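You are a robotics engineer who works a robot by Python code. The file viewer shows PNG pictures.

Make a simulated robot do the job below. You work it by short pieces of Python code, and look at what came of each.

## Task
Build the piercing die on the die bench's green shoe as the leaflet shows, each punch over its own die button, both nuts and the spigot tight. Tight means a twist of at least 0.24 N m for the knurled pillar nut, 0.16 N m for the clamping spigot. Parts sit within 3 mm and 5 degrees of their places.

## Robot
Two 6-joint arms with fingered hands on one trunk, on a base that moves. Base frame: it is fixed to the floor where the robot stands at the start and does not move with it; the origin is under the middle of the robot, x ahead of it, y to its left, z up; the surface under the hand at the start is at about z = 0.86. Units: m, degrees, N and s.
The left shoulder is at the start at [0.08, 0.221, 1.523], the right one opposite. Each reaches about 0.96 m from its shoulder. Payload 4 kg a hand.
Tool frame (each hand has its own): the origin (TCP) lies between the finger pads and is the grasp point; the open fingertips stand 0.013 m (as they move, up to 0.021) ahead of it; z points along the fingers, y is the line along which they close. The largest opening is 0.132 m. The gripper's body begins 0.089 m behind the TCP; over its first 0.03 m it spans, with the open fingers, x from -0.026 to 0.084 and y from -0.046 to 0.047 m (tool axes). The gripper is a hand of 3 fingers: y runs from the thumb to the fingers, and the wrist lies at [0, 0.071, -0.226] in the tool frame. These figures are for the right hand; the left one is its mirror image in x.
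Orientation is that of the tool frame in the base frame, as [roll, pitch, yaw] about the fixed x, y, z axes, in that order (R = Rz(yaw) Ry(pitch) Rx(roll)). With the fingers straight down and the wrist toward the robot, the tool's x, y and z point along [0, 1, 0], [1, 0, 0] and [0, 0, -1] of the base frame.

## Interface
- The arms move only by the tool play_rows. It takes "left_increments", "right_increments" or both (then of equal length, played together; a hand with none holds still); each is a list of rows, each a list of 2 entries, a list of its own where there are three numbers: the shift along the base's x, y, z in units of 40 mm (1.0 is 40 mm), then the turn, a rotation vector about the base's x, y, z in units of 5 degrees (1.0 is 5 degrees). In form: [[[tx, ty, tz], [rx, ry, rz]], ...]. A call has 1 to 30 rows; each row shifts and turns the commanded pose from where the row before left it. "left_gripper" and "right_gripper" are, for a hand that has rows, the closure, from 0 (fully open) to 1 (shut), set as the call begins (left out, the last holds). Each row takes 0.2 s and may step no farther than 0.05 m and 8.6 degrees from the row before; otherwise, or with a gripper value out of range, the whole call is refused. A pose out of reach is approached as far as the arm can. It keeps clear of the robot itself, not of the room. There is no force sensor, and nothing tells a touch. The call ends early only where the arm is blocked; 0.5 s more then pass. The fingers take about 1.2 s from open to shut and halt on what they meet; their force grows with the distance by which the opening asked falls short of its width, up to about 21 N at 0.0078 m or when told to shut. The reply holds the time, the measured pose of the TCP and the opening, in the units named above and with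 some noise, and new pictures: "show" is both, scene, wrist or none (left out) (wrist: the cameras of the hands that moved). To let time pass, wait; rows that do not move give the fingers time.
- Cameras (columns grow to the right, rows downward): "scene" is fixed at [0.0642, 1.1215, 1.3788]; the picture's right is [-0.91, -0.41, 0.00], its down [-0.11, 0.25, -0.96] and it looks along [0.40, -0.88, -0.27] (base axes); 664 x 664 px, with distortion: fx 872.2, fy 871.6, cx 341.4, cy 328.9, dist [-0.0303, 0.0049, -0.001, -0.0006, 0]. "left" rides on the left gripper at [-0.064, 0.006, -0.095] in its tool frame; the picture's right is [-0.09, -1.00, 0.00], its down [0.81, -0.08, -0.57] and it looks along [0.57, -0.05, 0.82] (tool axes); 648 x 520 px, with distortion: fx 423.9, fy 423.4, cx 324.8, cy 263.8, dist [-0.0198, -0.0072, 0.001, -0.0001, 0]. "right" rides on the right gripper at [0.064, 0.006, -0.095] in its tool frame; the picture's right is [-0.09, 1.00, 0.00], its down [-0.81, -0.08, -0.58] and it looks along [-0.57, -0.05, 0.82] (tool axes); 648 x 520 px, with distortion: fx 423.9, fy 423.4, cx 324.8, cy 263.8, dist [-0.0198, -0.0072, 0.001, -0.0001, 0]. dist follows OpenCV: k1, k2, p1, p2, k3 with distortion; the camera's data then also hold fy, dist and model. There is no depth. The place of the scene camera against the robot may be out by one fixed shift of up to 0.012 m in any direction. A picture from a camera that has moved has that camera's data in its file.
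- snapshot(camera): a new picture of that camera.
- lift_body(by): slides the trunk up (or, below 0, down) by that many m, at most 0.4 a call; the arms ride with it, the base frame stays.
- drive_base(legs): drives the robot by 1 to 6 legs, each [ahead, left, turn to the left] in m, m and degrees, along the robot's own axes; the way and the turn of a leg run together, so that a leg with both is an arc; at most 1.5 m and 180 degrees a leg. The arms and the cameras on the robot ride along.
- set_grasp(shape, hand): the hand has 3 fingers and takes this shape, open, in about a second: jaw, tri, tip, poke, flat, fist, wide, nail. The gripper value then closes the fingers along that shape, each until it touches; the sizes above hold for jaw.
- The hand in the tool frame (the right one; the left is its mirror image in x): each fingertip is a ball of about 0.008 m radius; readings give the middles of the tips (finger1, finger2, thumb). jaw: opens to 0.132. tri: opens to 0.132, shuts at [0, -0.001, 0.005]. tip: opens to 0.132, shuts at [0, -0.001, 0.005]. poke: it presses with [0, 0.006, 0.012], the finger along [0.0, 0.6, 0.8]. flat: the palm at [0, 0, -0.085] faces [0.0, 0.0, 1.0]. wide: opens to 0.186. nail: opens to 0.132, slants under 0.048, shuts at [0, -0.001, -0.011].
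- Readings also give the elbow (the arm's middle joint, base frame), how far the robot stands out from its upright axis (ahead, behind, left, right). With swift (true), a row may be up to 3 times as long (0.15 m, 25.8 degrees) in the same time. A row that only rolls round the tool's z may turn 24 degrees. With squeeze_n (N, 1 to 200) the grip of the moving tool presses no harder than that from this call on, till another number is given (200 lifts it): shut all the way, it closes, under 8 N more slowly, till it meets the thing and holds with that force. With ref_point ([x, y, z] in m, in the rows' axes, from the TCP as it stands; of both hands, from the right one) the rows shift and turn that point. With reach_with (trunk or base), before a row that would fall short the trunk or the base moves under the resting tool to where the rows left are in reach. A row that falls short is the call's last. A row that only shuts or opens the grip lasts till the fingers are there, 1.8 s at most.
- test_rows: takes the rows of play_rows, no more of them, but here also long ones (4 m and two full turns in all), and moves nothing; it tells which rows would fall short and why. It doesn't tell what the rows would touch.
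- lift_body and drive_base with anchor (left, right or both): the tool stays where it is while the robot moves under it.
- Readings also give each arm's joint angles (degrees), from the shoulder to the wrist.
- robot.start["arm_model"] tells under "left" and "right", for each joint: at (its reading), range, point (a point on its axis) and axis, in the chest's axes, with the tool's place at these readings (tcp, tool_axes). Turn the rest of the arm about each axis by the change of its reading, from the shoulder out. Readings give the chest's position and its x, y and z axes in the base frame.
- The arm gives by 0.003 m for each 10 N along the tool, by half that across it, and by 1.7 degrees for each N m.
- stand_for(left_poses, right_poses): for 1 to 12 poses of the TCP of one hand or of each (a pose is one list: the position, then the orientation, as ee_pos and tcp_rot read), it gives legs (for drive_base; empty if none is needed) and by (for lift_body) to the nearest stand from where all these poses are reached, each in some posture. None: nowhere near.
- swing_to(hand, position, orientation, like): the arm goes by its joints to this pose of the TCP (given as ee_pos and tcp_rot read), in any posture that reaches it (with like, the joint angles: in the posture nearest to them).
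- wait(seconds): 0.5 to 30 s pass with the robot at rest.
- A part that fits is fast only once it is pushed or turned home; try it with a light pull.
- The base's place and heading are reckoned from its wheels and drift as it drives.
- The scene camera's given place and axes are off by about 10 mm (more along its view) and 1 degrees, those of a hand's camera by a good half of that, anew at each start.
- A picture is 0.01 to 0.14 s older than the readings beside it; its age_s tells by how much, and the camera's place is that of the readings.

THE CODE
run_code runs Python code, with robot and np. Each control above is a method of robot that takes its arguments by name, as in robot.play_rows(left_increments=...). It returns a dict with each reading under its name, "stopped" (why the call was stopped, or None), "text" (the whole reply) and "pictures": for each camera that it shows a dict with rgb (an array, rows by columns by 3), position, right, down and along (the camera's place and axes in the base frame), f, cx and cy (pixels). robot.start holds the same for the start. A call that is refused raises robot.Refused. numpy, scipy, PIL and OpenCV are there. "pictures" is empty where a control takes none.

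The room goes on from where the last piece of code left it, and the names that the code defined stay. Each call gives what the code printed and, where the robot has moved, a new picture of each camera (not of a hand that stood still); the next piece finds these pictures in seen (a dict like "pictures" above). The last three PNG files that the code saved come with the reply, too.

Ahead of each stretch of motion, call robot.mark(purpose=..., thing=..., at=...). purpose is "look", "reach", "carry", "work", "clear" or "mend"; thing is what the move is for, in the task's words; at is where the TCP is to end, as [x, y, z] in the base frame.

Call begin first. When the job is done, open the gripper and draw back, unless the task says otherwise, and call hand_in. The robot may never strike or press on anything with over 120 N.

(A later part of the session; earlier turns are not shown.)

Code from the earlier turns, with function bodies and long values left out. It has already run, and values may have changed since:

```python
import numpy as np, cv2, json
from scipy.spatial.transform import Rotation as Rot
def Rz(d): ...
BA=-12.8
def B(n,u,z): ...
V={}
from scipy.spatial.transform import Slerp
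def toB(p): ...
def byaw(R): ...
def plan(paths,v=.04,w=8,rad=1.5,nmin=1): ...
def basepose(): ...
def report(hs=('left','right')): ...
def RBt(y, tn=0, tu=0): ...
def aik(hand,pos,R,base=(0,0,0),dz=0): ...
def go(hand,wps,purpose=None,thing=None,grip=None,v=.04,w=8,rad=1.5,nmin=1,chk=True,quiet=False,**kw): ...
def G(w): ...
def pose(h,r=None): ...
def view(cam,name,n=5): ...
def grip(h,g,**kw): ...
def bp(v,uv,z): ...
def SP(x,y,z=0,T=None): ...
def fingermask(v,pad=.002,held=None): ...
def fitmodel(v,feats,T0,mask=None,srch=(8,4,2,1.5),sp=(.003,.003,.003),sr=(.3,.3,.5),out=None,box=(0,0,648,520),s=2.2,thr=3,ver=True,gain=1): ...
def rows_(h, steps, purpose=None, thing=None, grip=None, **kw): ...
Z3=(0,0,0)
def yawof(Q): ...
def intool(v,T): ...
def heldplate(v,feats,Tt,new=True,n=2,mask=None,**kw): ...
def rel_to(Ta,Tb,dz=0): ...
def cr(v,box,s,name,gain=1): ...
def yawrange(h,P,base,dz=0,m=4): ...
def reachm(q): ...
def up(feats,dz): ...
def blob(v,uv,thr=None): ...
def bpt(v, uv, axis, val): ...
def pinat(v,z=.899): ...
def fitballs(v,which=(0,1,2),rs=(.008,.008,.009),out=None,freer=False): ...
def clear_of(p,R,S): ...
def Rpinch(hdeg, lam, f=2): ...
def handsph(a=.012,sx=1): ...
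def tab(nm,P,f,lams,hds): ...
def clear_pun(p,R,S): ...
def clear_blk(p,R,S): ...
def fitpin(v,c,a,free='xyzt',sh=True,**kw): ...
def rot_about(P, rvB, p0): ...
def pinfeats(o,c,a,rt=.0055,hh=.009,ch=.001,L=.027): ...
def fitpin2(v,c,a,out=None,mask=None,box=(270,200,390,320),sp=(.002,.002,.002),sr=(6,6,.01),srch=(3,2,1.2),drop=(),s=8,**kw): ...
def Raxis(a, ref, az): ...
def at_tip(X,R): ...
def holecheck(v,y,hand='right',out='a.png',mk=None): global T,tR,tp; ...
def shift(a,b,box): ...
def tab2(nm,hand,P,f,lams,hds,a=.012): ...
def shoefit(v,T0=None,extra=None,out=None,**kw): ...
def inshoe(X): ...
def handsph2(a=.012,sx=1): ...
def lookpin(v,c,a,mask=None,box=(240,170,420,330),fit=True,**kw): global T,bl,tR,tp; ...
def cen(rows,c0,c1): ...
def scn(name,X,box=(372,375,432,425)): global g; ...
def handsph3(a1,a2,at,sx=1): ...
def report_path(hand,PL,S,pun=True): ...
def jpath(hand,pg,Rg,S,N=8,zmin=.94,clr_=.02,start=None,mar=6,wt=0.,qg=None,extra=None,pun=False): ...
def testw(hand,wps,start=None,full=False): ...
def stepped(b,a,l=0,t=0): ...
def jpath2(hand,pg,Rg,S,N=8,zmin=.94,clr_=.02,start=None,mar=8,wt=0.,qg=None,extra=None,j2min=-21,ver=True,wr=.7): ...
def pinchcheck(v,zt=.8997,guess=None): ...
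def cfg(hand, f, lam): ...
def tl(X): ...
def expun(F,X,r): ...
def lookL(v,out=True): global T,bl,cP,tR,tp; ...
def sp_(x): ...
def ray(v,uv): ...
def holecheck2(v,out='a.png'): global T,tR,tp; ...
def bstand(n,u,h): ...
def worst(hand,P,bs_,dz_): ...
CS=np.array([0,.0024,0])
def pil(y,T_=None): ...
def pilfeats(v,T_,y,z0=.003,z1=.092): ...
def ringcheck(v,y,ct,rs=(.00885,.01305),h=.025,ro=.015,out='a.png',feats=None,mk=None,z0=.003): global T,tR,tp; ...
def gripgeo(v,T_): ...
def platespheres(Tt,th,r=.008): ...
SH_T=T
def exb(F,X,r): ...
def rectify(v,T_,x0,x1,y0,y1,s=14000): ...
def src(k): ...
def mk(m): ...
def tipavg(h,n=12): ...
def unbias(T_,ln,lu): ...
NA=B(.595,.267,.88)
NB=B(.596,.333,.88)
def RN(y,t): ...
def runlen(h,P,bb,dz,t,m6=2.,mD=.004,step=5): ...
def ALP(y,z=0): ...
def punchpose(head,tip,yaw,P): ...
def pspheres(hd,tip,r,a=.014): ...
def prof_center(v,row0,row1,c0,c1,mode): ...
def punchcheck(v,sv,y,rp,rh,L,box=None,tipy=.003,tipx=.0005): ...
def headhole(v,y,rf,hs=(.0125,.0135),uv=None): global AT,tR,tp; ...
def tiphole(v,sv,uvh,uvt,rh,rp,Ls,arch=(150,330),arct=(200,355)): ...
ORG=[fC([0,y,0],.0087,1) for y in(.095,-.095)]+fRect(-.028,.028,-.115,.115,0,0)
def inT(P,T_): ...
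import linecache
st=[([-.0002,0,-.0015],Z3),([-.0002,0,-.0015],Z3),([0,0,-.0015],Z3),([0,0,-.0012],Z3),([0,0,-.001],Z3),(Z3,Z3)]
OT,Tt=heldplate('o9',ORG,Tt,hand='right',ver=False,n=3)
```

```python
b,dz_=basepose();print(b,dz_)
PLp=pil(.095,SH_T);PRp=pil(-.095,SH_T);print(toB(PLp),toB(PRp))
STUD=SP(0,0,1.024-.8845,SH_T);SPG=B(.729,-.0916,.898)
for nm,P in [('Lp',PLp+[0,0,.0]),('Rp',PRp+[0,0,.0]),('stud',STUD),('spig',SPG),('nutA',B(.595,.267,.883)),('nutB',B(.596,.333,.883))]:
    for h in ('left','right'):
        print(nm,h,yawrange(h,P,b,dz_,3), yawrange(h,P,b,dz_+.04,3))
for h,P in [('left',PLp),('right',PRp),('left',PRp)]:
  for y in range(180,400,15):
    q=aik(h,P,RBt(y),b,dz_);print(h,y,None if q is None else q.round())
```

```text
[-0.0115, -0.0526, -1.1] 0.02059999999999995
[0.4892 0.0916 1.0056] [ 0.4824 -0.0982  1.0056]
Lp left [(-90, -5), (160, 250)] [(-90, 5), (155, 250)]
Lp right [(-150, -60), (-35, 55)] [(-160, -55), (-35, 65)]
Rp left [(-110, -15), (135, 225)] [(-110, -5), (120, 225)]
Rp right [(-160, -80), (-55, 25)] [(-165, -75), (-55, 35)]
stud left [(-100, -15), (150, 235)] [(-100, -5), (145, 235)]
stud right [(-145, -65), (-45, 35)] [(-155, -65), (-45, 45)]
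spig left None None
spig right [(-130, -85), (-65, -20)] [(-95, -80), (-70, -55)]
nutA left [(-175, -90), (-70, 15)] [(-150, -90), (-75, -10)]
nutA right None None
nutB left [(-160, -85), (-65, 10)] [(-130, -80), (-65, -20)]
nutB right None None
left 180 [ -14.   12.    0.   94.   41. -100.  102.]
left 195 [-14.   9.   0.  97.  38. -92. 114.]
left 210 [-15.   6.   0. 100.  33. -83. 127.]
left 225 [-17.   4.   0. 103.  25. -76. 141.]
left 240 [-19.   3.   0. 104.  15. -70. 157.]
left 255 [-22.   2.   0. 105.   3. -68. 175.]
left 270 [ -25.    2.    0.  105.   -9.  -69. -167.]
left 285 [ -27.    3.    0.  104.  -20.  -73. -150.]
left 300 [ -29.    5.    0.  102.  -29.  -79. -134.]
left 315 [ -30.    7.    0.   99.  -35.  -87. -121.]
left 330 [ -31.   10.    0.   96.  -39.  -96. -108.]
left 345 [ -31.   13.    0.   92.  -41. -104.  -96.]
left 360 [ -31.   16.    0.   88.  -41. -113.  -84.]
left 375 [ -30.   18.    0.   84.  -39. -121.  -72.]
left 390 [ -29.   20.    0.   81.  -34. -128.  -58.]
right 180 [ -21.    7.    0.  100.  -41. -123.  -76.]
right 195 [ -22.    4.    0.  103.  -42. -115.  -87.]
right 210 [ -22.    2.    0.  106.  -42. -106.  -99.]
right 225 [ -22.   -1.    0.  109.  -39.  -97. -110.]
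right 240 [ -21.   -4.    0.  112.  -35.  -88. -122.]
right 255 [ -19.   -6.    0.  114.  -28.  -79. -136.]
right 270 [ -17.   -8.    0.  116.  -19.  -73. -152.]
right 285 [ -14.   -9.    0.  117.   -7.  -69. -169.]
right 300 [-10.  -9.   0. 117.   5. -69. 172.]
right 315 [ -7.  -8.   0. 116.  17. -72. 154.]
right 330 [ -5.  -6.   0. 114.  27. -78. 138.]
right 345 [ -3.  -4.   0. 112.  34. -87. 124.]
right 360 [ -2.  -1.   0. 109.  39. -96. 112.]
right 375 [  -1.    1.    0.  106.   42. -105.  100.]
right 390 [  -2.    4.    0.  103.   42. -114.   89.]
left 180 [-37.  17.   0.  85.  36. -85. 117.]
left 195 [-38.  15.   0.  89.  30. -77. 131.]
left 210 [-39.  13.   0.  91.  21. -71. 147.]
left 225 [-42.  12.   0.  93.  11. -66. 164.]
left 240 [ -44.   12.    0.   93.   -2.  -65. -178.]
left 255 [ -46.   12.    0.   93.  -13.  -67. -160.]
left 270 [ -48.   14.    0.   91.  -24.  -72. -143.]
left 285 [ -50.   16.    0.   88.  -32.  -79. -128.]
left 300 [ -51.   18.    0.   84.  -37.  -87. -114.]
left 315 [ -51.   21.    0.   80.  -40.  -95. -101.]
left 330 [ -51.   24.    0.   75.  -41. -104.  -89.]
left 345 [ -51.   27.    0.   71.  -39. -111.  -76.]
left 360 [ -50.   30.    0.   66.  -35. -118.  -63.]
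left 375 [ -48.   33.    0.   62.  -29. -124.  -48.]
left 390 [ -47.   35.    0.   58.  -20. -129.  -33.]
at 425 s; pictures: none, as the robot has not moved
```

```python
p0,R0_=pose('right')
robot.mark(purpose='clear',thing='top plate',at=[float(x) for x in B(.53,-.38,1.07)])
grip('right',G(.068))
W2=[(p0+B(0,0,.045),R0_),(p0+B(.005,-.05,.075),RBt(268)),(B(.53,-.38,1.07),RBt(268))]
PL=plan({'right':W2},.04,8,1.2);report_path('right',PL,handsph2(.042),False)
go('right',W2,'clear','top plate',v=.04,rad=1.2)
view('scene','S100',8);cr('S100',(355,300,485,390),10,'b.png',1.2)
view('left','n1',5);cr('n1',(0,0,648,520),1.7,'a.png',1.5)
```

```text
w 0.0672 [[0.0124, 0.0432, 0.0047], [-0.0119, 0.0416, 0.0053], [0.0004, -0.0428, 0.005]] None 426.3
right 13 margins [34, 33, 30, 26, 21, 16, 11, 5, -1, -7, -3, 2, 7, 8] end [ 32.  -0.   0. 119.  12. -81. 164.]
pil [69, 74, 67, 56, 47, 47, 55, 79, 110, 145, 181, 217, 246, 259]
zmin [0.971, 0.988, 1.015, 1.037, 1.047, 1.05, 1.051, 1.052, 1.053, 1.054, 1.055, 1.056, 1.056, 1.056]
max joint step [  7.   2.   0.   5.   4.   3. 354.] j6 [-75. -78. -81. -83. -83. -82. -81. -80. -79. -79. -79. -80. -81. -81.]
right hand would fall short: row 9, 10, 11, 12, 13 (row 9: joint 6 at its end (1 is at the shoulder); short by 0.039 m and 0.0 degrees; another posture of the arm reaches the last pose; with reach_with the robot looks for a place from which the rows are in reach)
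right fingertips at the last pose, as now bent (base frame): [[0.388, -0.49, 1.066], [0.395, -0.467, 1.066], [0.474, -0.501, 1.067]]
right 13 margins [34, 33, 30, 26, 21, 16, 11, 5, -1, -7, -3, 2, 7, 8] end [ 32.  -0.   0. 119.  12. -81. 164.]
Traceback (most recent call last):
  File "code336", line 6, in <module>
    go('right',W2,'clear','top plate',v=.04,rad=1.2)
    ~~^^^^^^^^^^^^^^^^^^^^^^^^^^^^^^^^^^^^^^^^^^^^^^
  File "code17", line 7, in go
    print(t);check(PL);raise RuntimeError('not in reach')
                       ^^^^^^^^^^^^^^^^^^^^^^^^^^^^^^^^^^
RuntimeError: not in reach
at 426 s; pictures: scene, right
```

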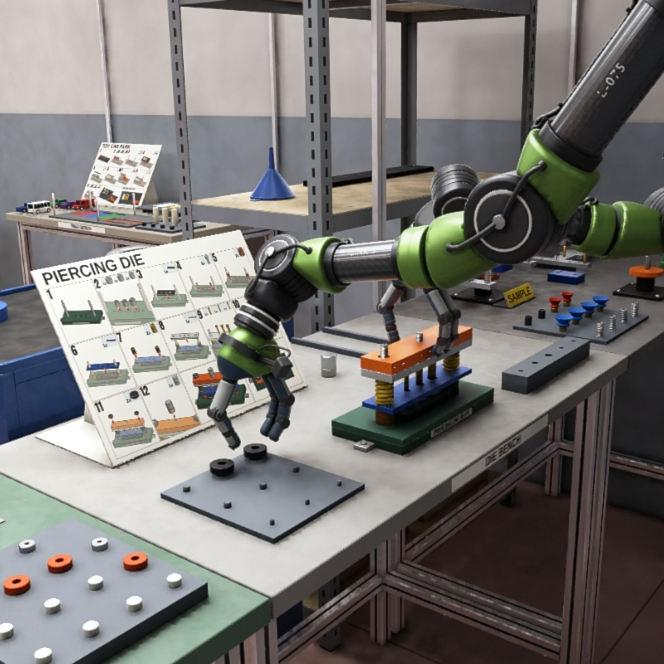

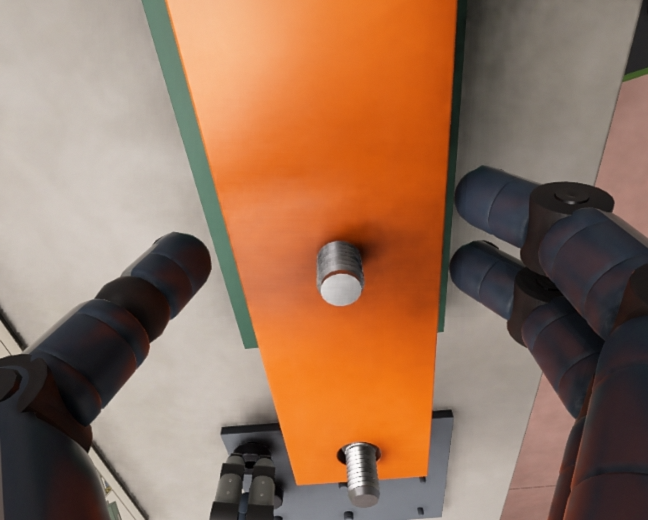

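```python
W2=[(p0+B(0,0,.045),R0_),(p0+B(.005,-.05,.075),RBt(260)),(B(.53,-.38,1.07),RBt(230))]
PL=plan({'right':W2},.04,8,1.2);report_path('right',PL,handsph2(.042),False)
go('right',W2,'clear','top plate',v=.04,rad=1.2)
view('scene','S100',8);cr('S100',(355,300,485,390),10,'b.png',1.2)
view('left','n1',5);cr('n1',(0,0,648,520),1.7,'a.png',1.5)
```

```text
right 13 margins [34, 33, 32, 29, 28, 27, 26, 25, 23, 21, 19, 17, 16, 16] end [  25.    0.    0.  118.  -17.  -83. -156.]
pil [69, 74, 68, 59, 49, 46, 49, 68, 96, 129, 161, 194, 221, 233]
zmin [0.971, 0.988, 1.015, 1.037, 1.047, 1.05, 1.051, 1.052, 1.053, 1.054, 1.055, 1.056, 1.056, 1.056]
max joint step [6. 2. 0. 5. 1. 4. 2.] j6 [-75. -78. -82. -86. -87. -87. -87. -86. -85. -84. -84. -83. -83. -83.]
right B [ 0.5299 -0.3793  1.0716] byaw 229.83 z [ 0.0018 -0.0008 -1.    ] w 0.0671 [24.8, 0.0, 0.0, 118.6, -17.2, -82.0, -156.1]
t 429.9 stopped None base [-0.0115, -0.0526, -1.1] chest z 1.5428
  err mm [-0.0526  0.7307  1.6462] deg [-0.0656 -0.0888 -0.1673]
at 430 s; pictures: scene, right, b.png, a.png
```

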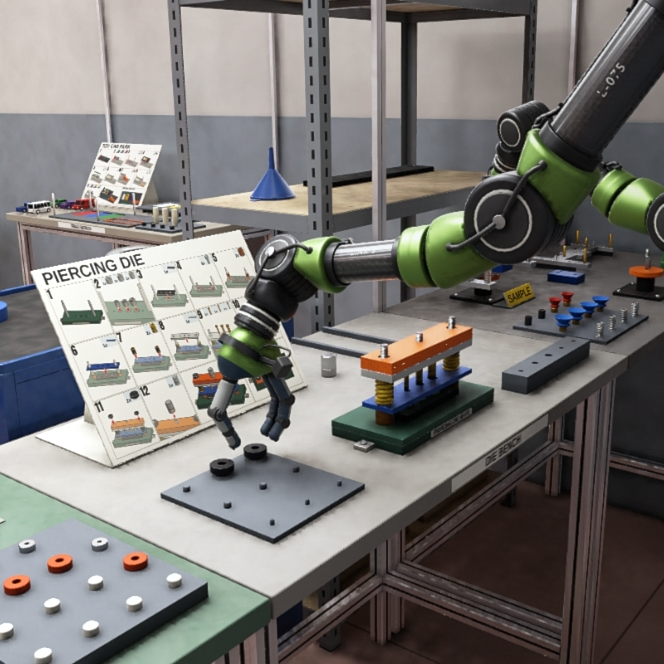

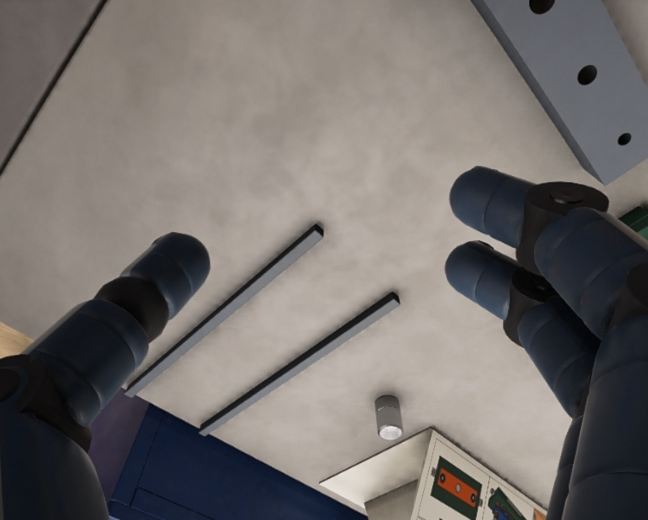

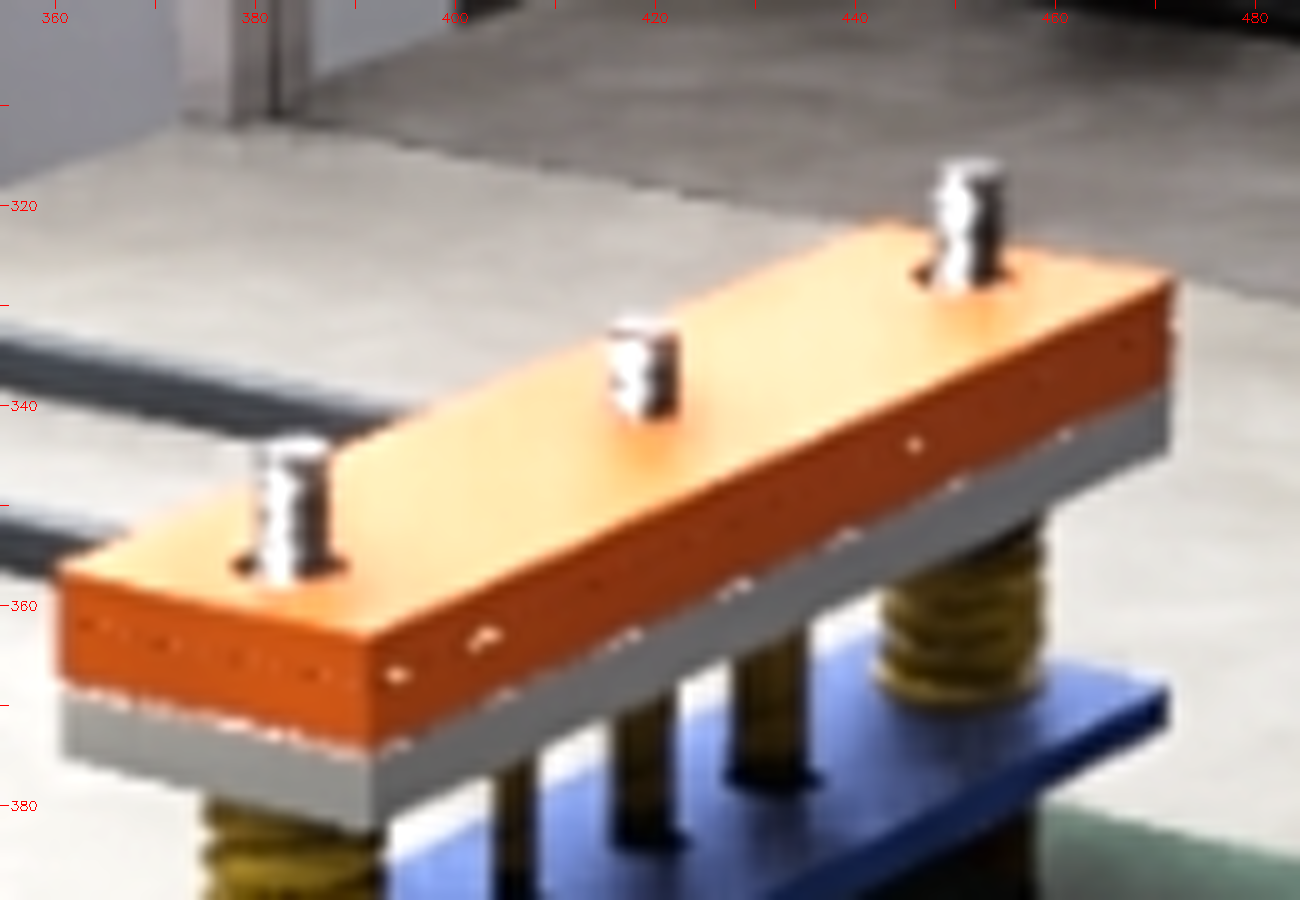

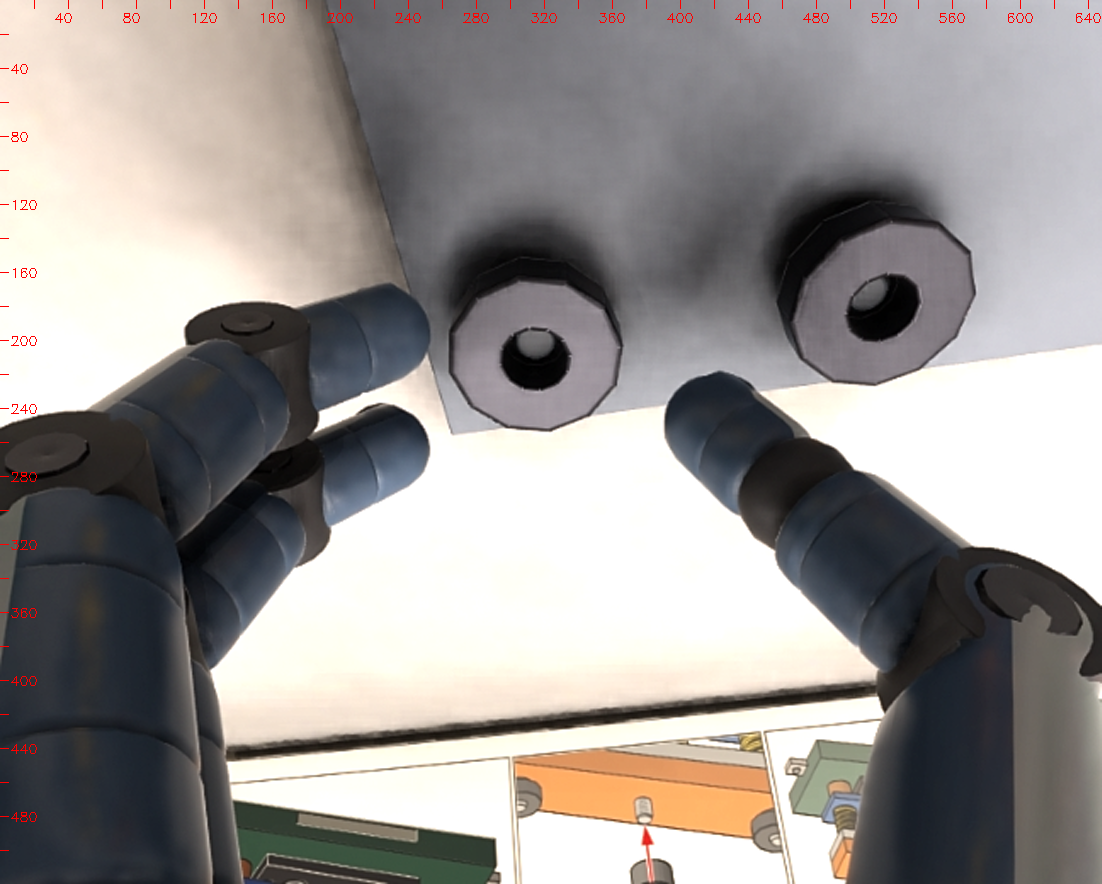

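```python
cr('n1',(250,135,380,265),8,'a.png',2.2);cr('n1',(445,105,585,240),8,'b.png',2.2)
```

```text
at 430 s; pictures: a.png, b.png
```

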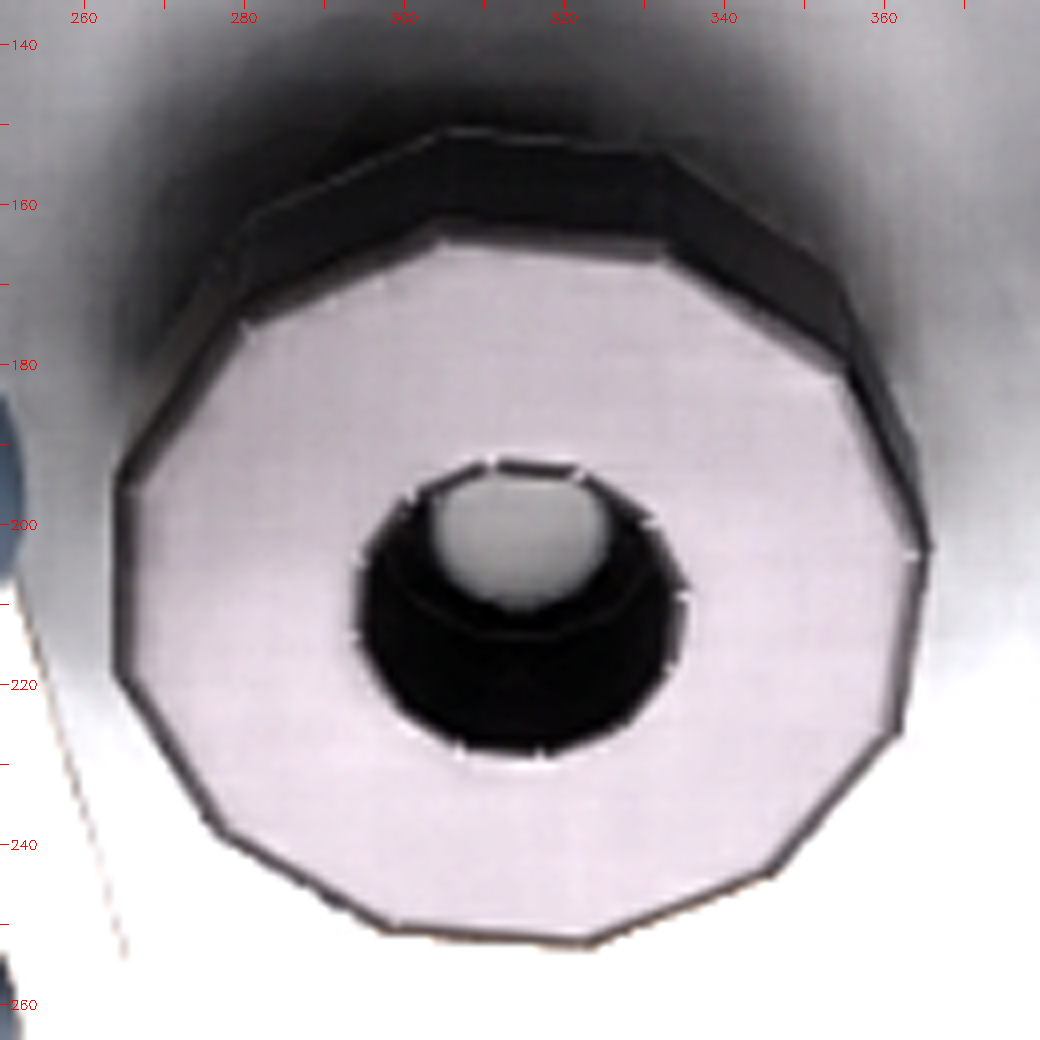

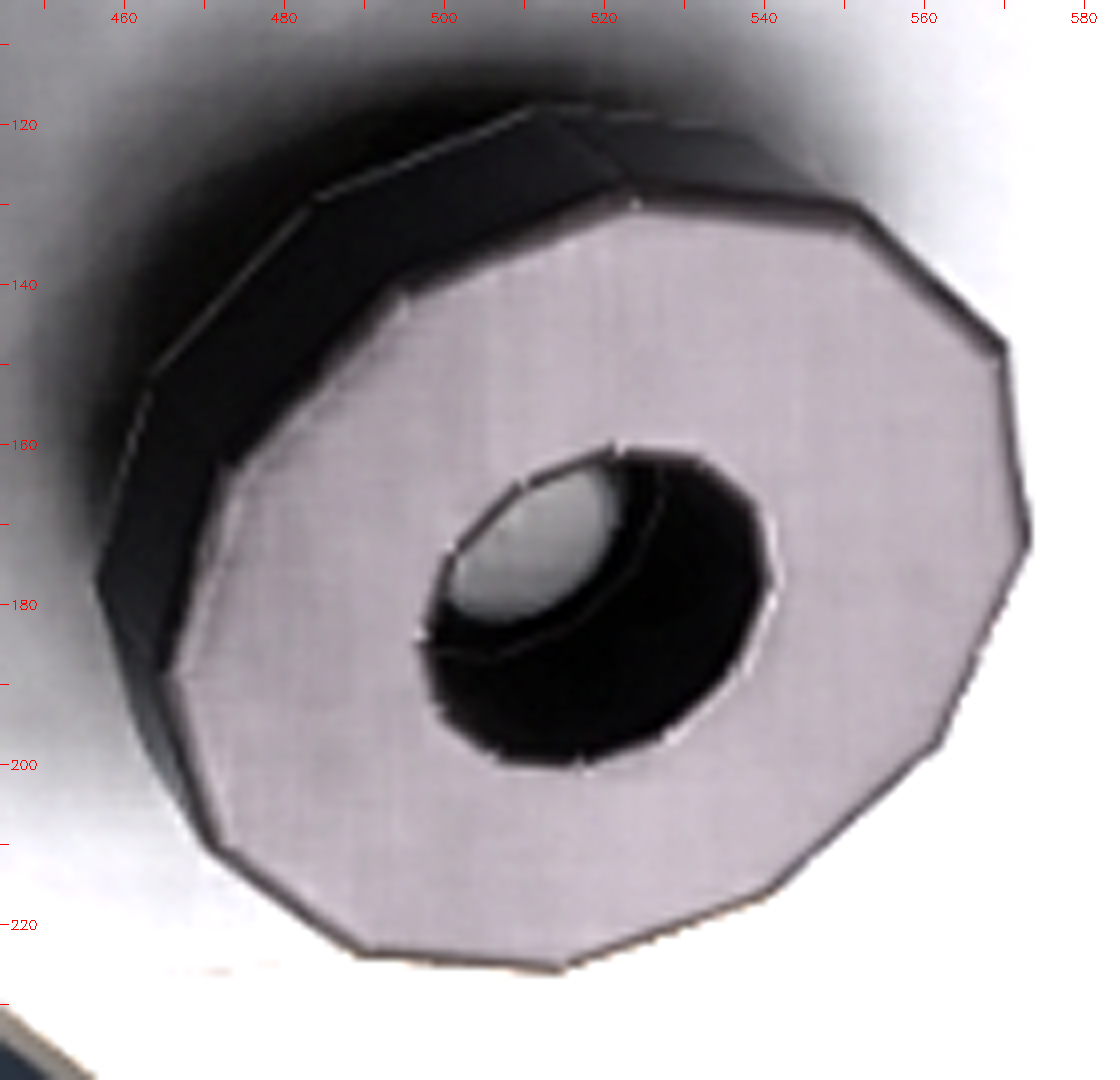

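```python
cA=np.array([(304.8,164.8),(332.3,167.3),(354.5,181.5),(363.3,203.7),(360.0,225.0),(345.2,242.3),(323,251.0),(298.5,249.3),(277.8,237.3),(266.5,217.8),(267.0,195.5),(280.5,175.5)])-.5
cB=np.array([(524,130),(551,133.5),(569,149.5),(571.5,171),(561,196),(540,214.7),(514,224),(490,222),(472,209.5),(467,188.5),(473,164),(495,142.5)])-.5
for c_,bt in((cA,[(305.5,150.8),(332,153.3),(280.5,161.5)]),(cB,[(513,117.3),(484.5,129.3),(463.5,151),(457,177),(538.5,121)])):
    X=toB(bp('n1',c_,.8795));c=X.mean(0);d=X-c;print('top',c*1000,np.linalg.norm(d,axis=1).round(4)*1000,(np.degrees(np.arctan2(d[:,1],d[:,0]))%30).round(1))
    for z in(.8665,.8675,.8685):
        Y=toB(bp('n1',np.array(bt)-.5,z));d=Y-c;print(z,np.linalg.norm(d[:,:2],axis=1).round(4)*1000)
print(toB(V['n1']['tt'][0]),byaw(V['n1']['tt'][1]),CS, toB(NA),toB(NB))
```

```text
top [591.659  268.4463 879.5   ] [16.3 16.2 16.6 16.3 16.4 16.3 16.3 16.4 16.5 16.4 16.3 16.4] [28.4 27.7 27.4 27.4 28.8 28.8 28.4 27.6 27.3 27.8 28.5 28.7]
0.8665 [16.1 16.1 16.8]
0.8675 [16.5 16.4 17. ]
0.8685 [16.8 16.7 17.2]
top [594.1055 334.8873 879.5   ] [16.4 16.3 16.7 16.5 16.5 16.3 16.3 16.4 16.7 16.4 16.8 16.2] [27.5 27.1 26.6 29.8 29.1 28.8 27.6 27.4 27.4 28.6 29.6 28.9]
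0.8665 [16.3 15.6 15.9 16.3 17. ]
0.8675 [16.6 16.1 16.3 16.5 17.1]
0.8685 [17.  16.5 16.8 16.8 17.1]
[0.5927 0.2708 0.9032] 343.1072347928358 [0.     0.0024 0.    ] [0.595 0.267 0.88 ] [0.596 0.333 0.88 ]
at 430 s; pictures: none, as the robot has not moved
```

```python
def fPoly(R_,z,sign=0,ph=0.,w=1.,sh=.15):
    F=[]
    for k in range(12):
        a0,a1=np.radians([ph+30*k-15,ph+30*k+15]);am=(a0+a1)/2
        P0=np.array([R_*np.cos(a0),R_*np.sin(a0),z]);P1=np.array([R_*np.cos(a1),R_*np.sin(a1),z])
        s=np.linspace(sh,1-sh,6)[:,None];X=P0+(P1-P0)*s
        F.append((X,np.tile((P1-P0)/np.linalg.norm(P1-P0),(6,1)),np.tile([np.cos(am),np.sin(am),0],(6,1))))
    return dict(X=np.concatenate([f[0] for f in F]),T=np.concatenate([f[1] for f in F]),N=np.concatenate([f[2] for f in F]),sign=sign,w=w,name='p%.0f'%(R_*1000))
NUT=[fPoly(.01635,0,-1),fPoly(.0068,0,1)]
NAT=(B(.5917,.2684,.8795),Rz(BA+13))
NAT=fitmodel('n1',NUT,NAT,fingermask('n1'),srch=(3,2,1.5),sr=(.1,.1,3),sp=(.003,.003,.0005),out='a.png',box=(250,135,380,265),s=7,gain=2)
print(toB(NAT[0])*1000,yawof(NAT[1]))
p0,R0_=pose('left');tg=NAT[0]-R0_@np.array([0,.002,0]);tg[2]=.8838;d=toB(tg-V['n1']['tt'][0]);print(d*1000)
```

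```text
n1 shift mm [0.2192 0.0498 0.1851] rot deg [-0.0091  0.0091 -0.0045]
    [('p16', 67, 72, 0.05), ('p7', 70, 72, -0.76)]
[591.9024 268.4979 879.6851] 12.995499071467773
[ -0.2635  -0.3654 -19.3815]
at 430 s; pictures: a.png
```

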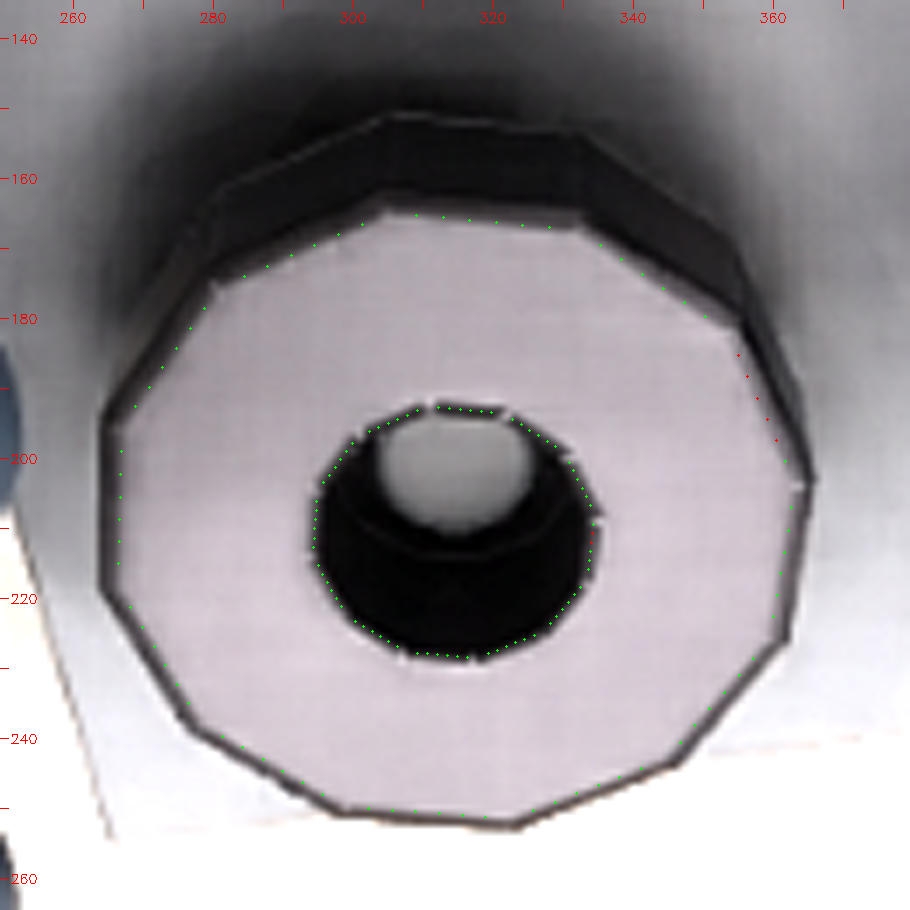

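```python
NUT=[fPoly(.01635,0,-1),fPoly(.00705,0,1)]
st=[(d*k,Z3) for k in (.25,.35,.25,.15)]+[(Z3,Z3)]
rows_('left',st,'reach','knurled pillar nut')
view('left','n2',4)
NAT=fitmodel('n2',NUT,NAT,fingermask('n2'),srch=(6,3,2,1.5),sr=(.1,.1,3),sp=(.003,.003,.002),out='a.png',box=(200,130,460,340),s=4,gain=2)
print(toB(NAT[0])*1000,yawof(NAT[1]),intool('n2',NAT)[0]*1000);gripgeo('n2',NAT)
view('scene','S101',8);cr('S101',(200,420,300,490),10,'b.png',1.2)
```

```text
cmd [ -0.2635  -0.3654 -19.3815] moved [  1.0329   1.7729 -18.2   ] now [594.0932 270.236  885.5   ] w 0.0411 t 431.2 None
n2 shift mm [ 0.4172 -0.781  -0.3485] rot deg [-0.0142  0.0061  0.5017]
    [('p16', 66, 72, 0.03), ('p7', 71, 72, -0.06)]
[592.4845 267.8306 879.3366] 13.497234550512225 [-0.9386  2.2991  5.4058]
ball 0 [-12.   28.5   5.6] r 8.0
ball 1 [12.  28.8  6.6] r 8.0
ball 2 [  0.  -29.7   4.9] r 9.0
n2 balls in plate frame [[-22.8, -17.0, -0.2], [-2.3, -29.4, -1.3], [17.1, 27.1, 0.6]]
at 431 s; pictures: scene, left, a.png, b.png
```

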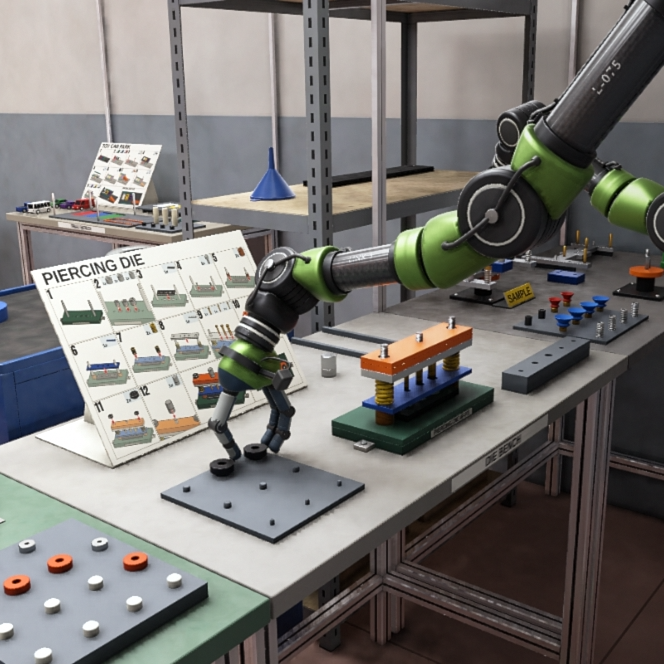

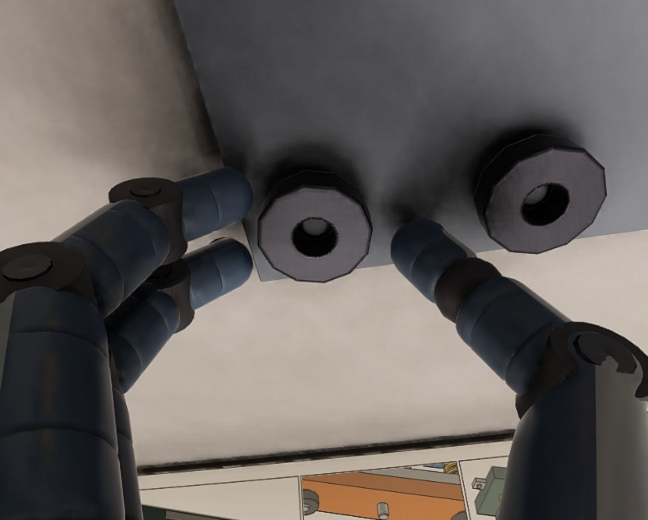

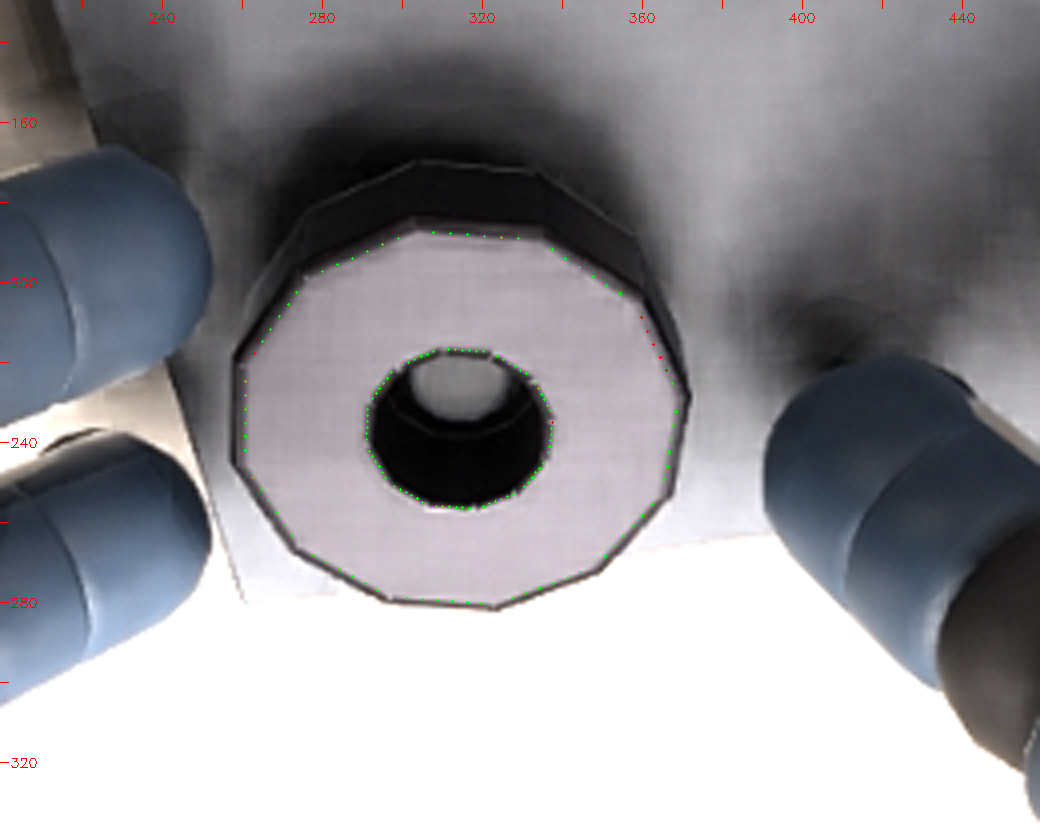

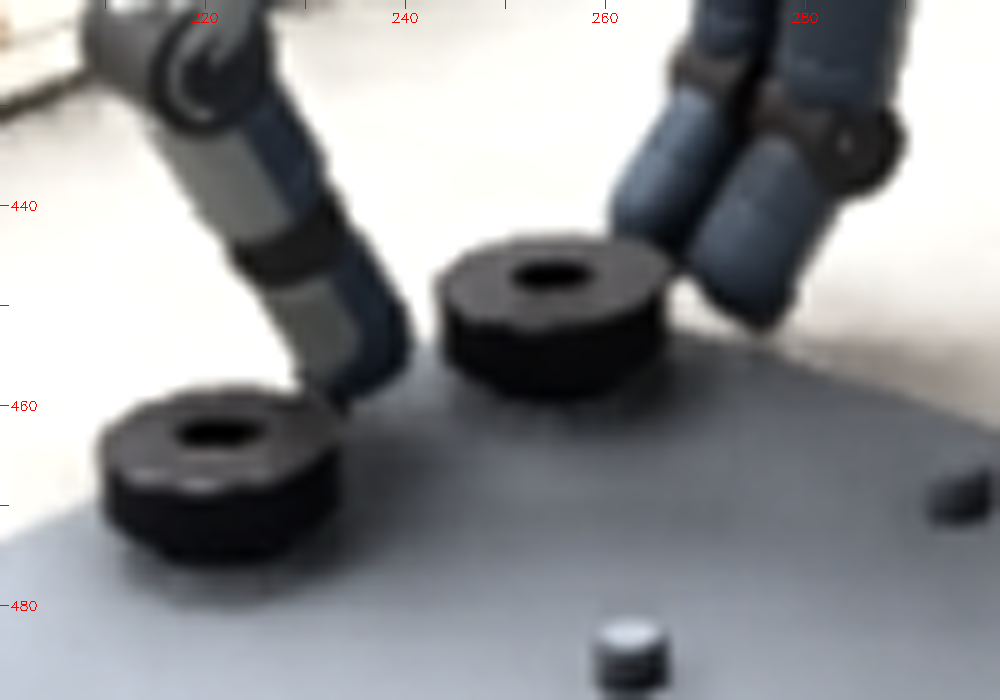

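```python
rows_('left',[([-.0008,.0002,-.0014],Z3),([-.0002,0,-.001],Z3),(Z3,Z3),(Z3,Z3)],'reach','knurled pillar nut')
grip('left',1,squeeze_n=8)
view('left','n3',4)
NAT=fitmodel('n3',NUT,NAT,fingermask('n3'),srch=(6,3,2,1.5),sr=(1,1,3),sp=(.003,.003,.002),out='a.png',box=(200,130,460,340),s=4,gain=2)
Nt=intool('n3',NAT);print(toB(NAT[0])*1000,yawof(NAT[1]),Nt[0]*1000);gripgeo('n3',NAT)
view('scene','S102',8);cr('S102',(200,420,300,490),10,'b.png',1.2)
```

```text
cmd [-1.   0.2 -2.4] moved [-1.2499  0.5364 -2.8   ] now [592.8433 270.7724 882.7   ] w 0.0411 t 432.1 None
w 0.0262 [[-0.012, 0.0221, 0.0056], [0.0117, 0.0203, 0.0046], [-0.0008, -0.022, 0.0048]] None 433.6
n3 shift mm [1.0677 0.6161 2.0306] rot deg [-0.2894 -0.0609 -2.5404]
    [('p16', 40, 43, 0.05), ('p7', 72, 72, -0.09)]
[593.3792 268.6797 881.3667] 10.957011654516121 [-0.3238  0.8159  1.8223]
ball 0 [-12.   21.5   5.8] r 8.0
ball 1 [12.  20.   5.8] r 8.0
ball 2 [  0.  -21.9   4.8] r 9.0
n3 balls in plate frame [[-20.0, -12.8, -4.0], [1.9, -22.7, -4.2], [10.9, 20.0, -2.8]]
at 434 s; pictures: scene, left, a.png, b.png
```

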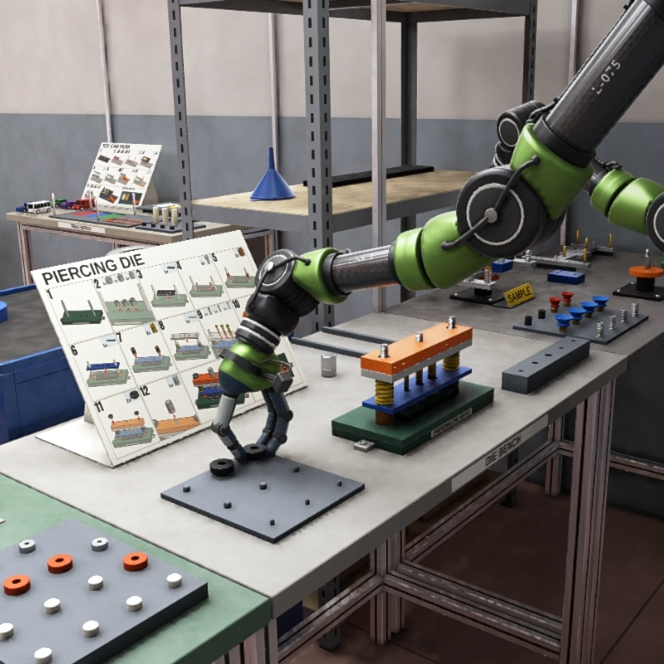

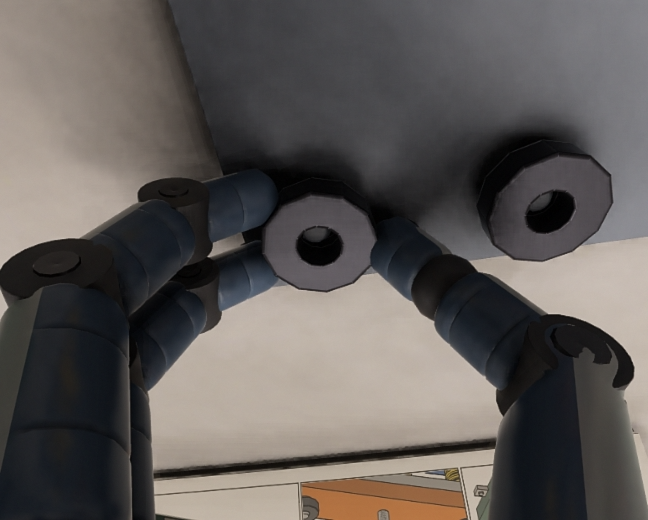

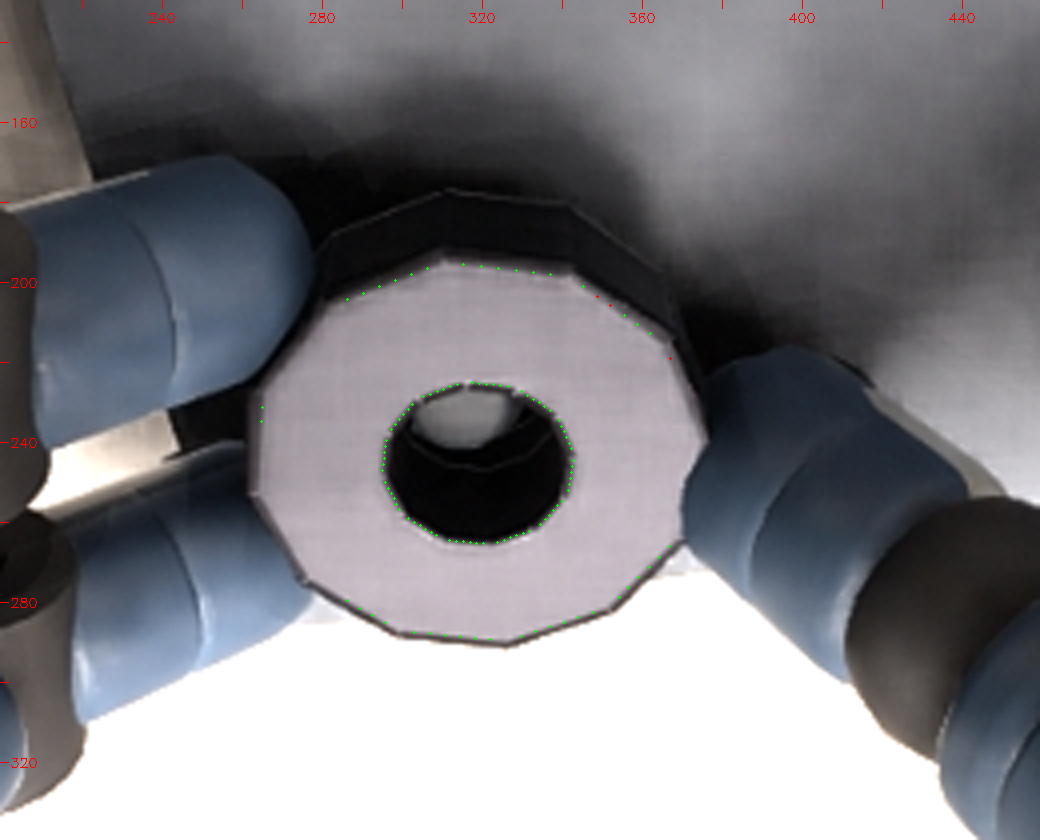

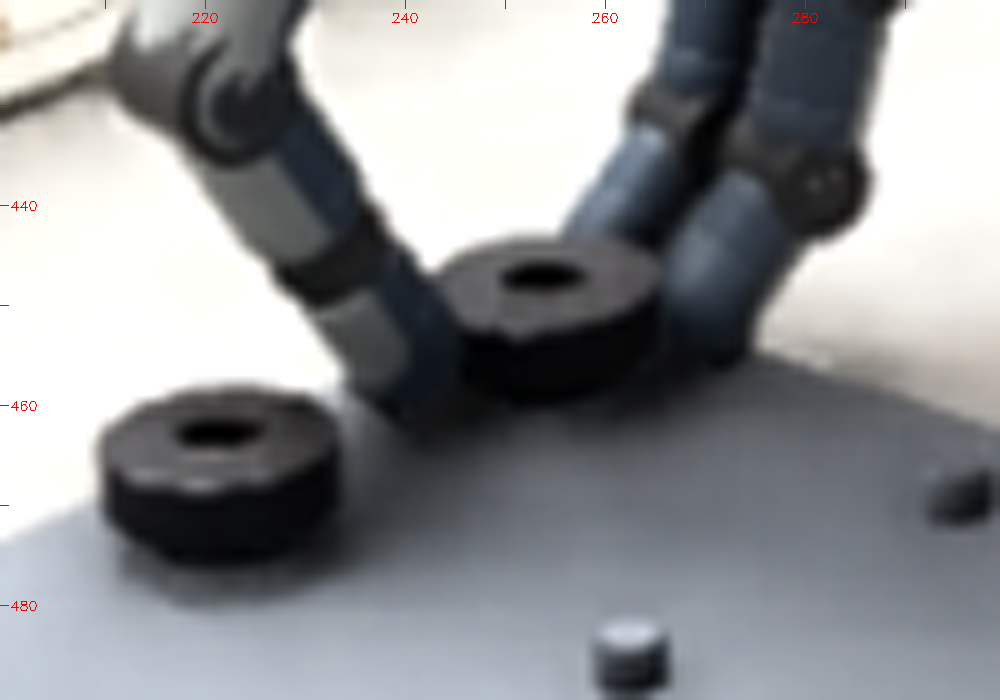

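```python
p0,R0_=pose('left')
Rg=RBt(350);pg=pil(.095,SH_T)+B(.0008,.0005,.012+.007)-Rg@Nt[0]
sl=Slerp([0,1],Rot.from_matrix([R0_,Rg]))
W2=[(p0+B(0,0,.025),R0_),(B(.575,.245,.99),sl(.3).as_matrix()),(B(.53,.17,1.045),sl(.7).as_matrix()),(pg+B(.003,.008,.016),Rg),(pg,Rg)]
SN=np.r_[handsph2(.022,-1),[[0,0,.008,.006]]]
PL=plan({'left':W2},.035,6,1.2);report_path('left',PL,SN,False)
print(toB(pg))
rows_('left',[([0,0,.003],Z3),([0,0,.006],Z3),([0,0,.008],Z3)],'carry','knurled pillar nut',squeeze_n=12,grip=1)
NAT,Nt=heldplate('n4',NUT,Nt,hand='left',n=3,out='a.png',box=(200,130,460,340),s=4,gain=2,srch=(5,3,2,1.5));gripgeo('n4',NAT)
```

```text
left 11 margins [45, 45, 40, 34, 28, 23, 18, 13, 9, 7, 5, 5] end [ -31.   14.    0.   93.  -42. -110.  -95.]
pil [116, 126, 131, 120, 106, 91, 73, 55, 36, 22, 16, 7]
zmin [0.869, 0.884, 0.912, 0.943, 0.97, 0.992, 1.01, 1.023, 1.029, 1.027, 1.022, 1.012]
max joint step [4. 2. 0. 9. 1. 6. 3.] j6 [ -67.  -70.  -75.  -81.  -87.  -92.  -97. -102. -106. -108. -110. -110.]
[0.4905 0.0929 1.0264]
cmd [ 0.  0. 17.] moved [-0.2615  0.2482 17.7   ] now [592.6926 270.5331 900.1   ] w 0.0253 t 434.8 None
n4 shift mm [-0.2124 -0.0065  0.0095] rot deg [ 0.6157 -0.5868  0.006 ]
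    [('p16', 34, 36, 0.08), ('p7', 71, 72, -0.13)]
in tool [-0.5086  0.9209  1.8134] normal tool [-0.6217  0.4722] lean B [-0.6944 -0.3951] B [593.0545 268.0005 898.2151] yaw 10.86
ball 0 [-12.   20.9   5.9] r 8.0
ball 1 [12.  18.9  6.5] r 8.0
ball 2 [  0.  -21.4   4.3] r 9.0
n4 balls in plate frame [[-19.6, -12.3, -3.8], [2.6, -21.8, -4.6], [10.9, 19.5, -2.7]]
at 435 s; pictures: scene, left, a.png
```

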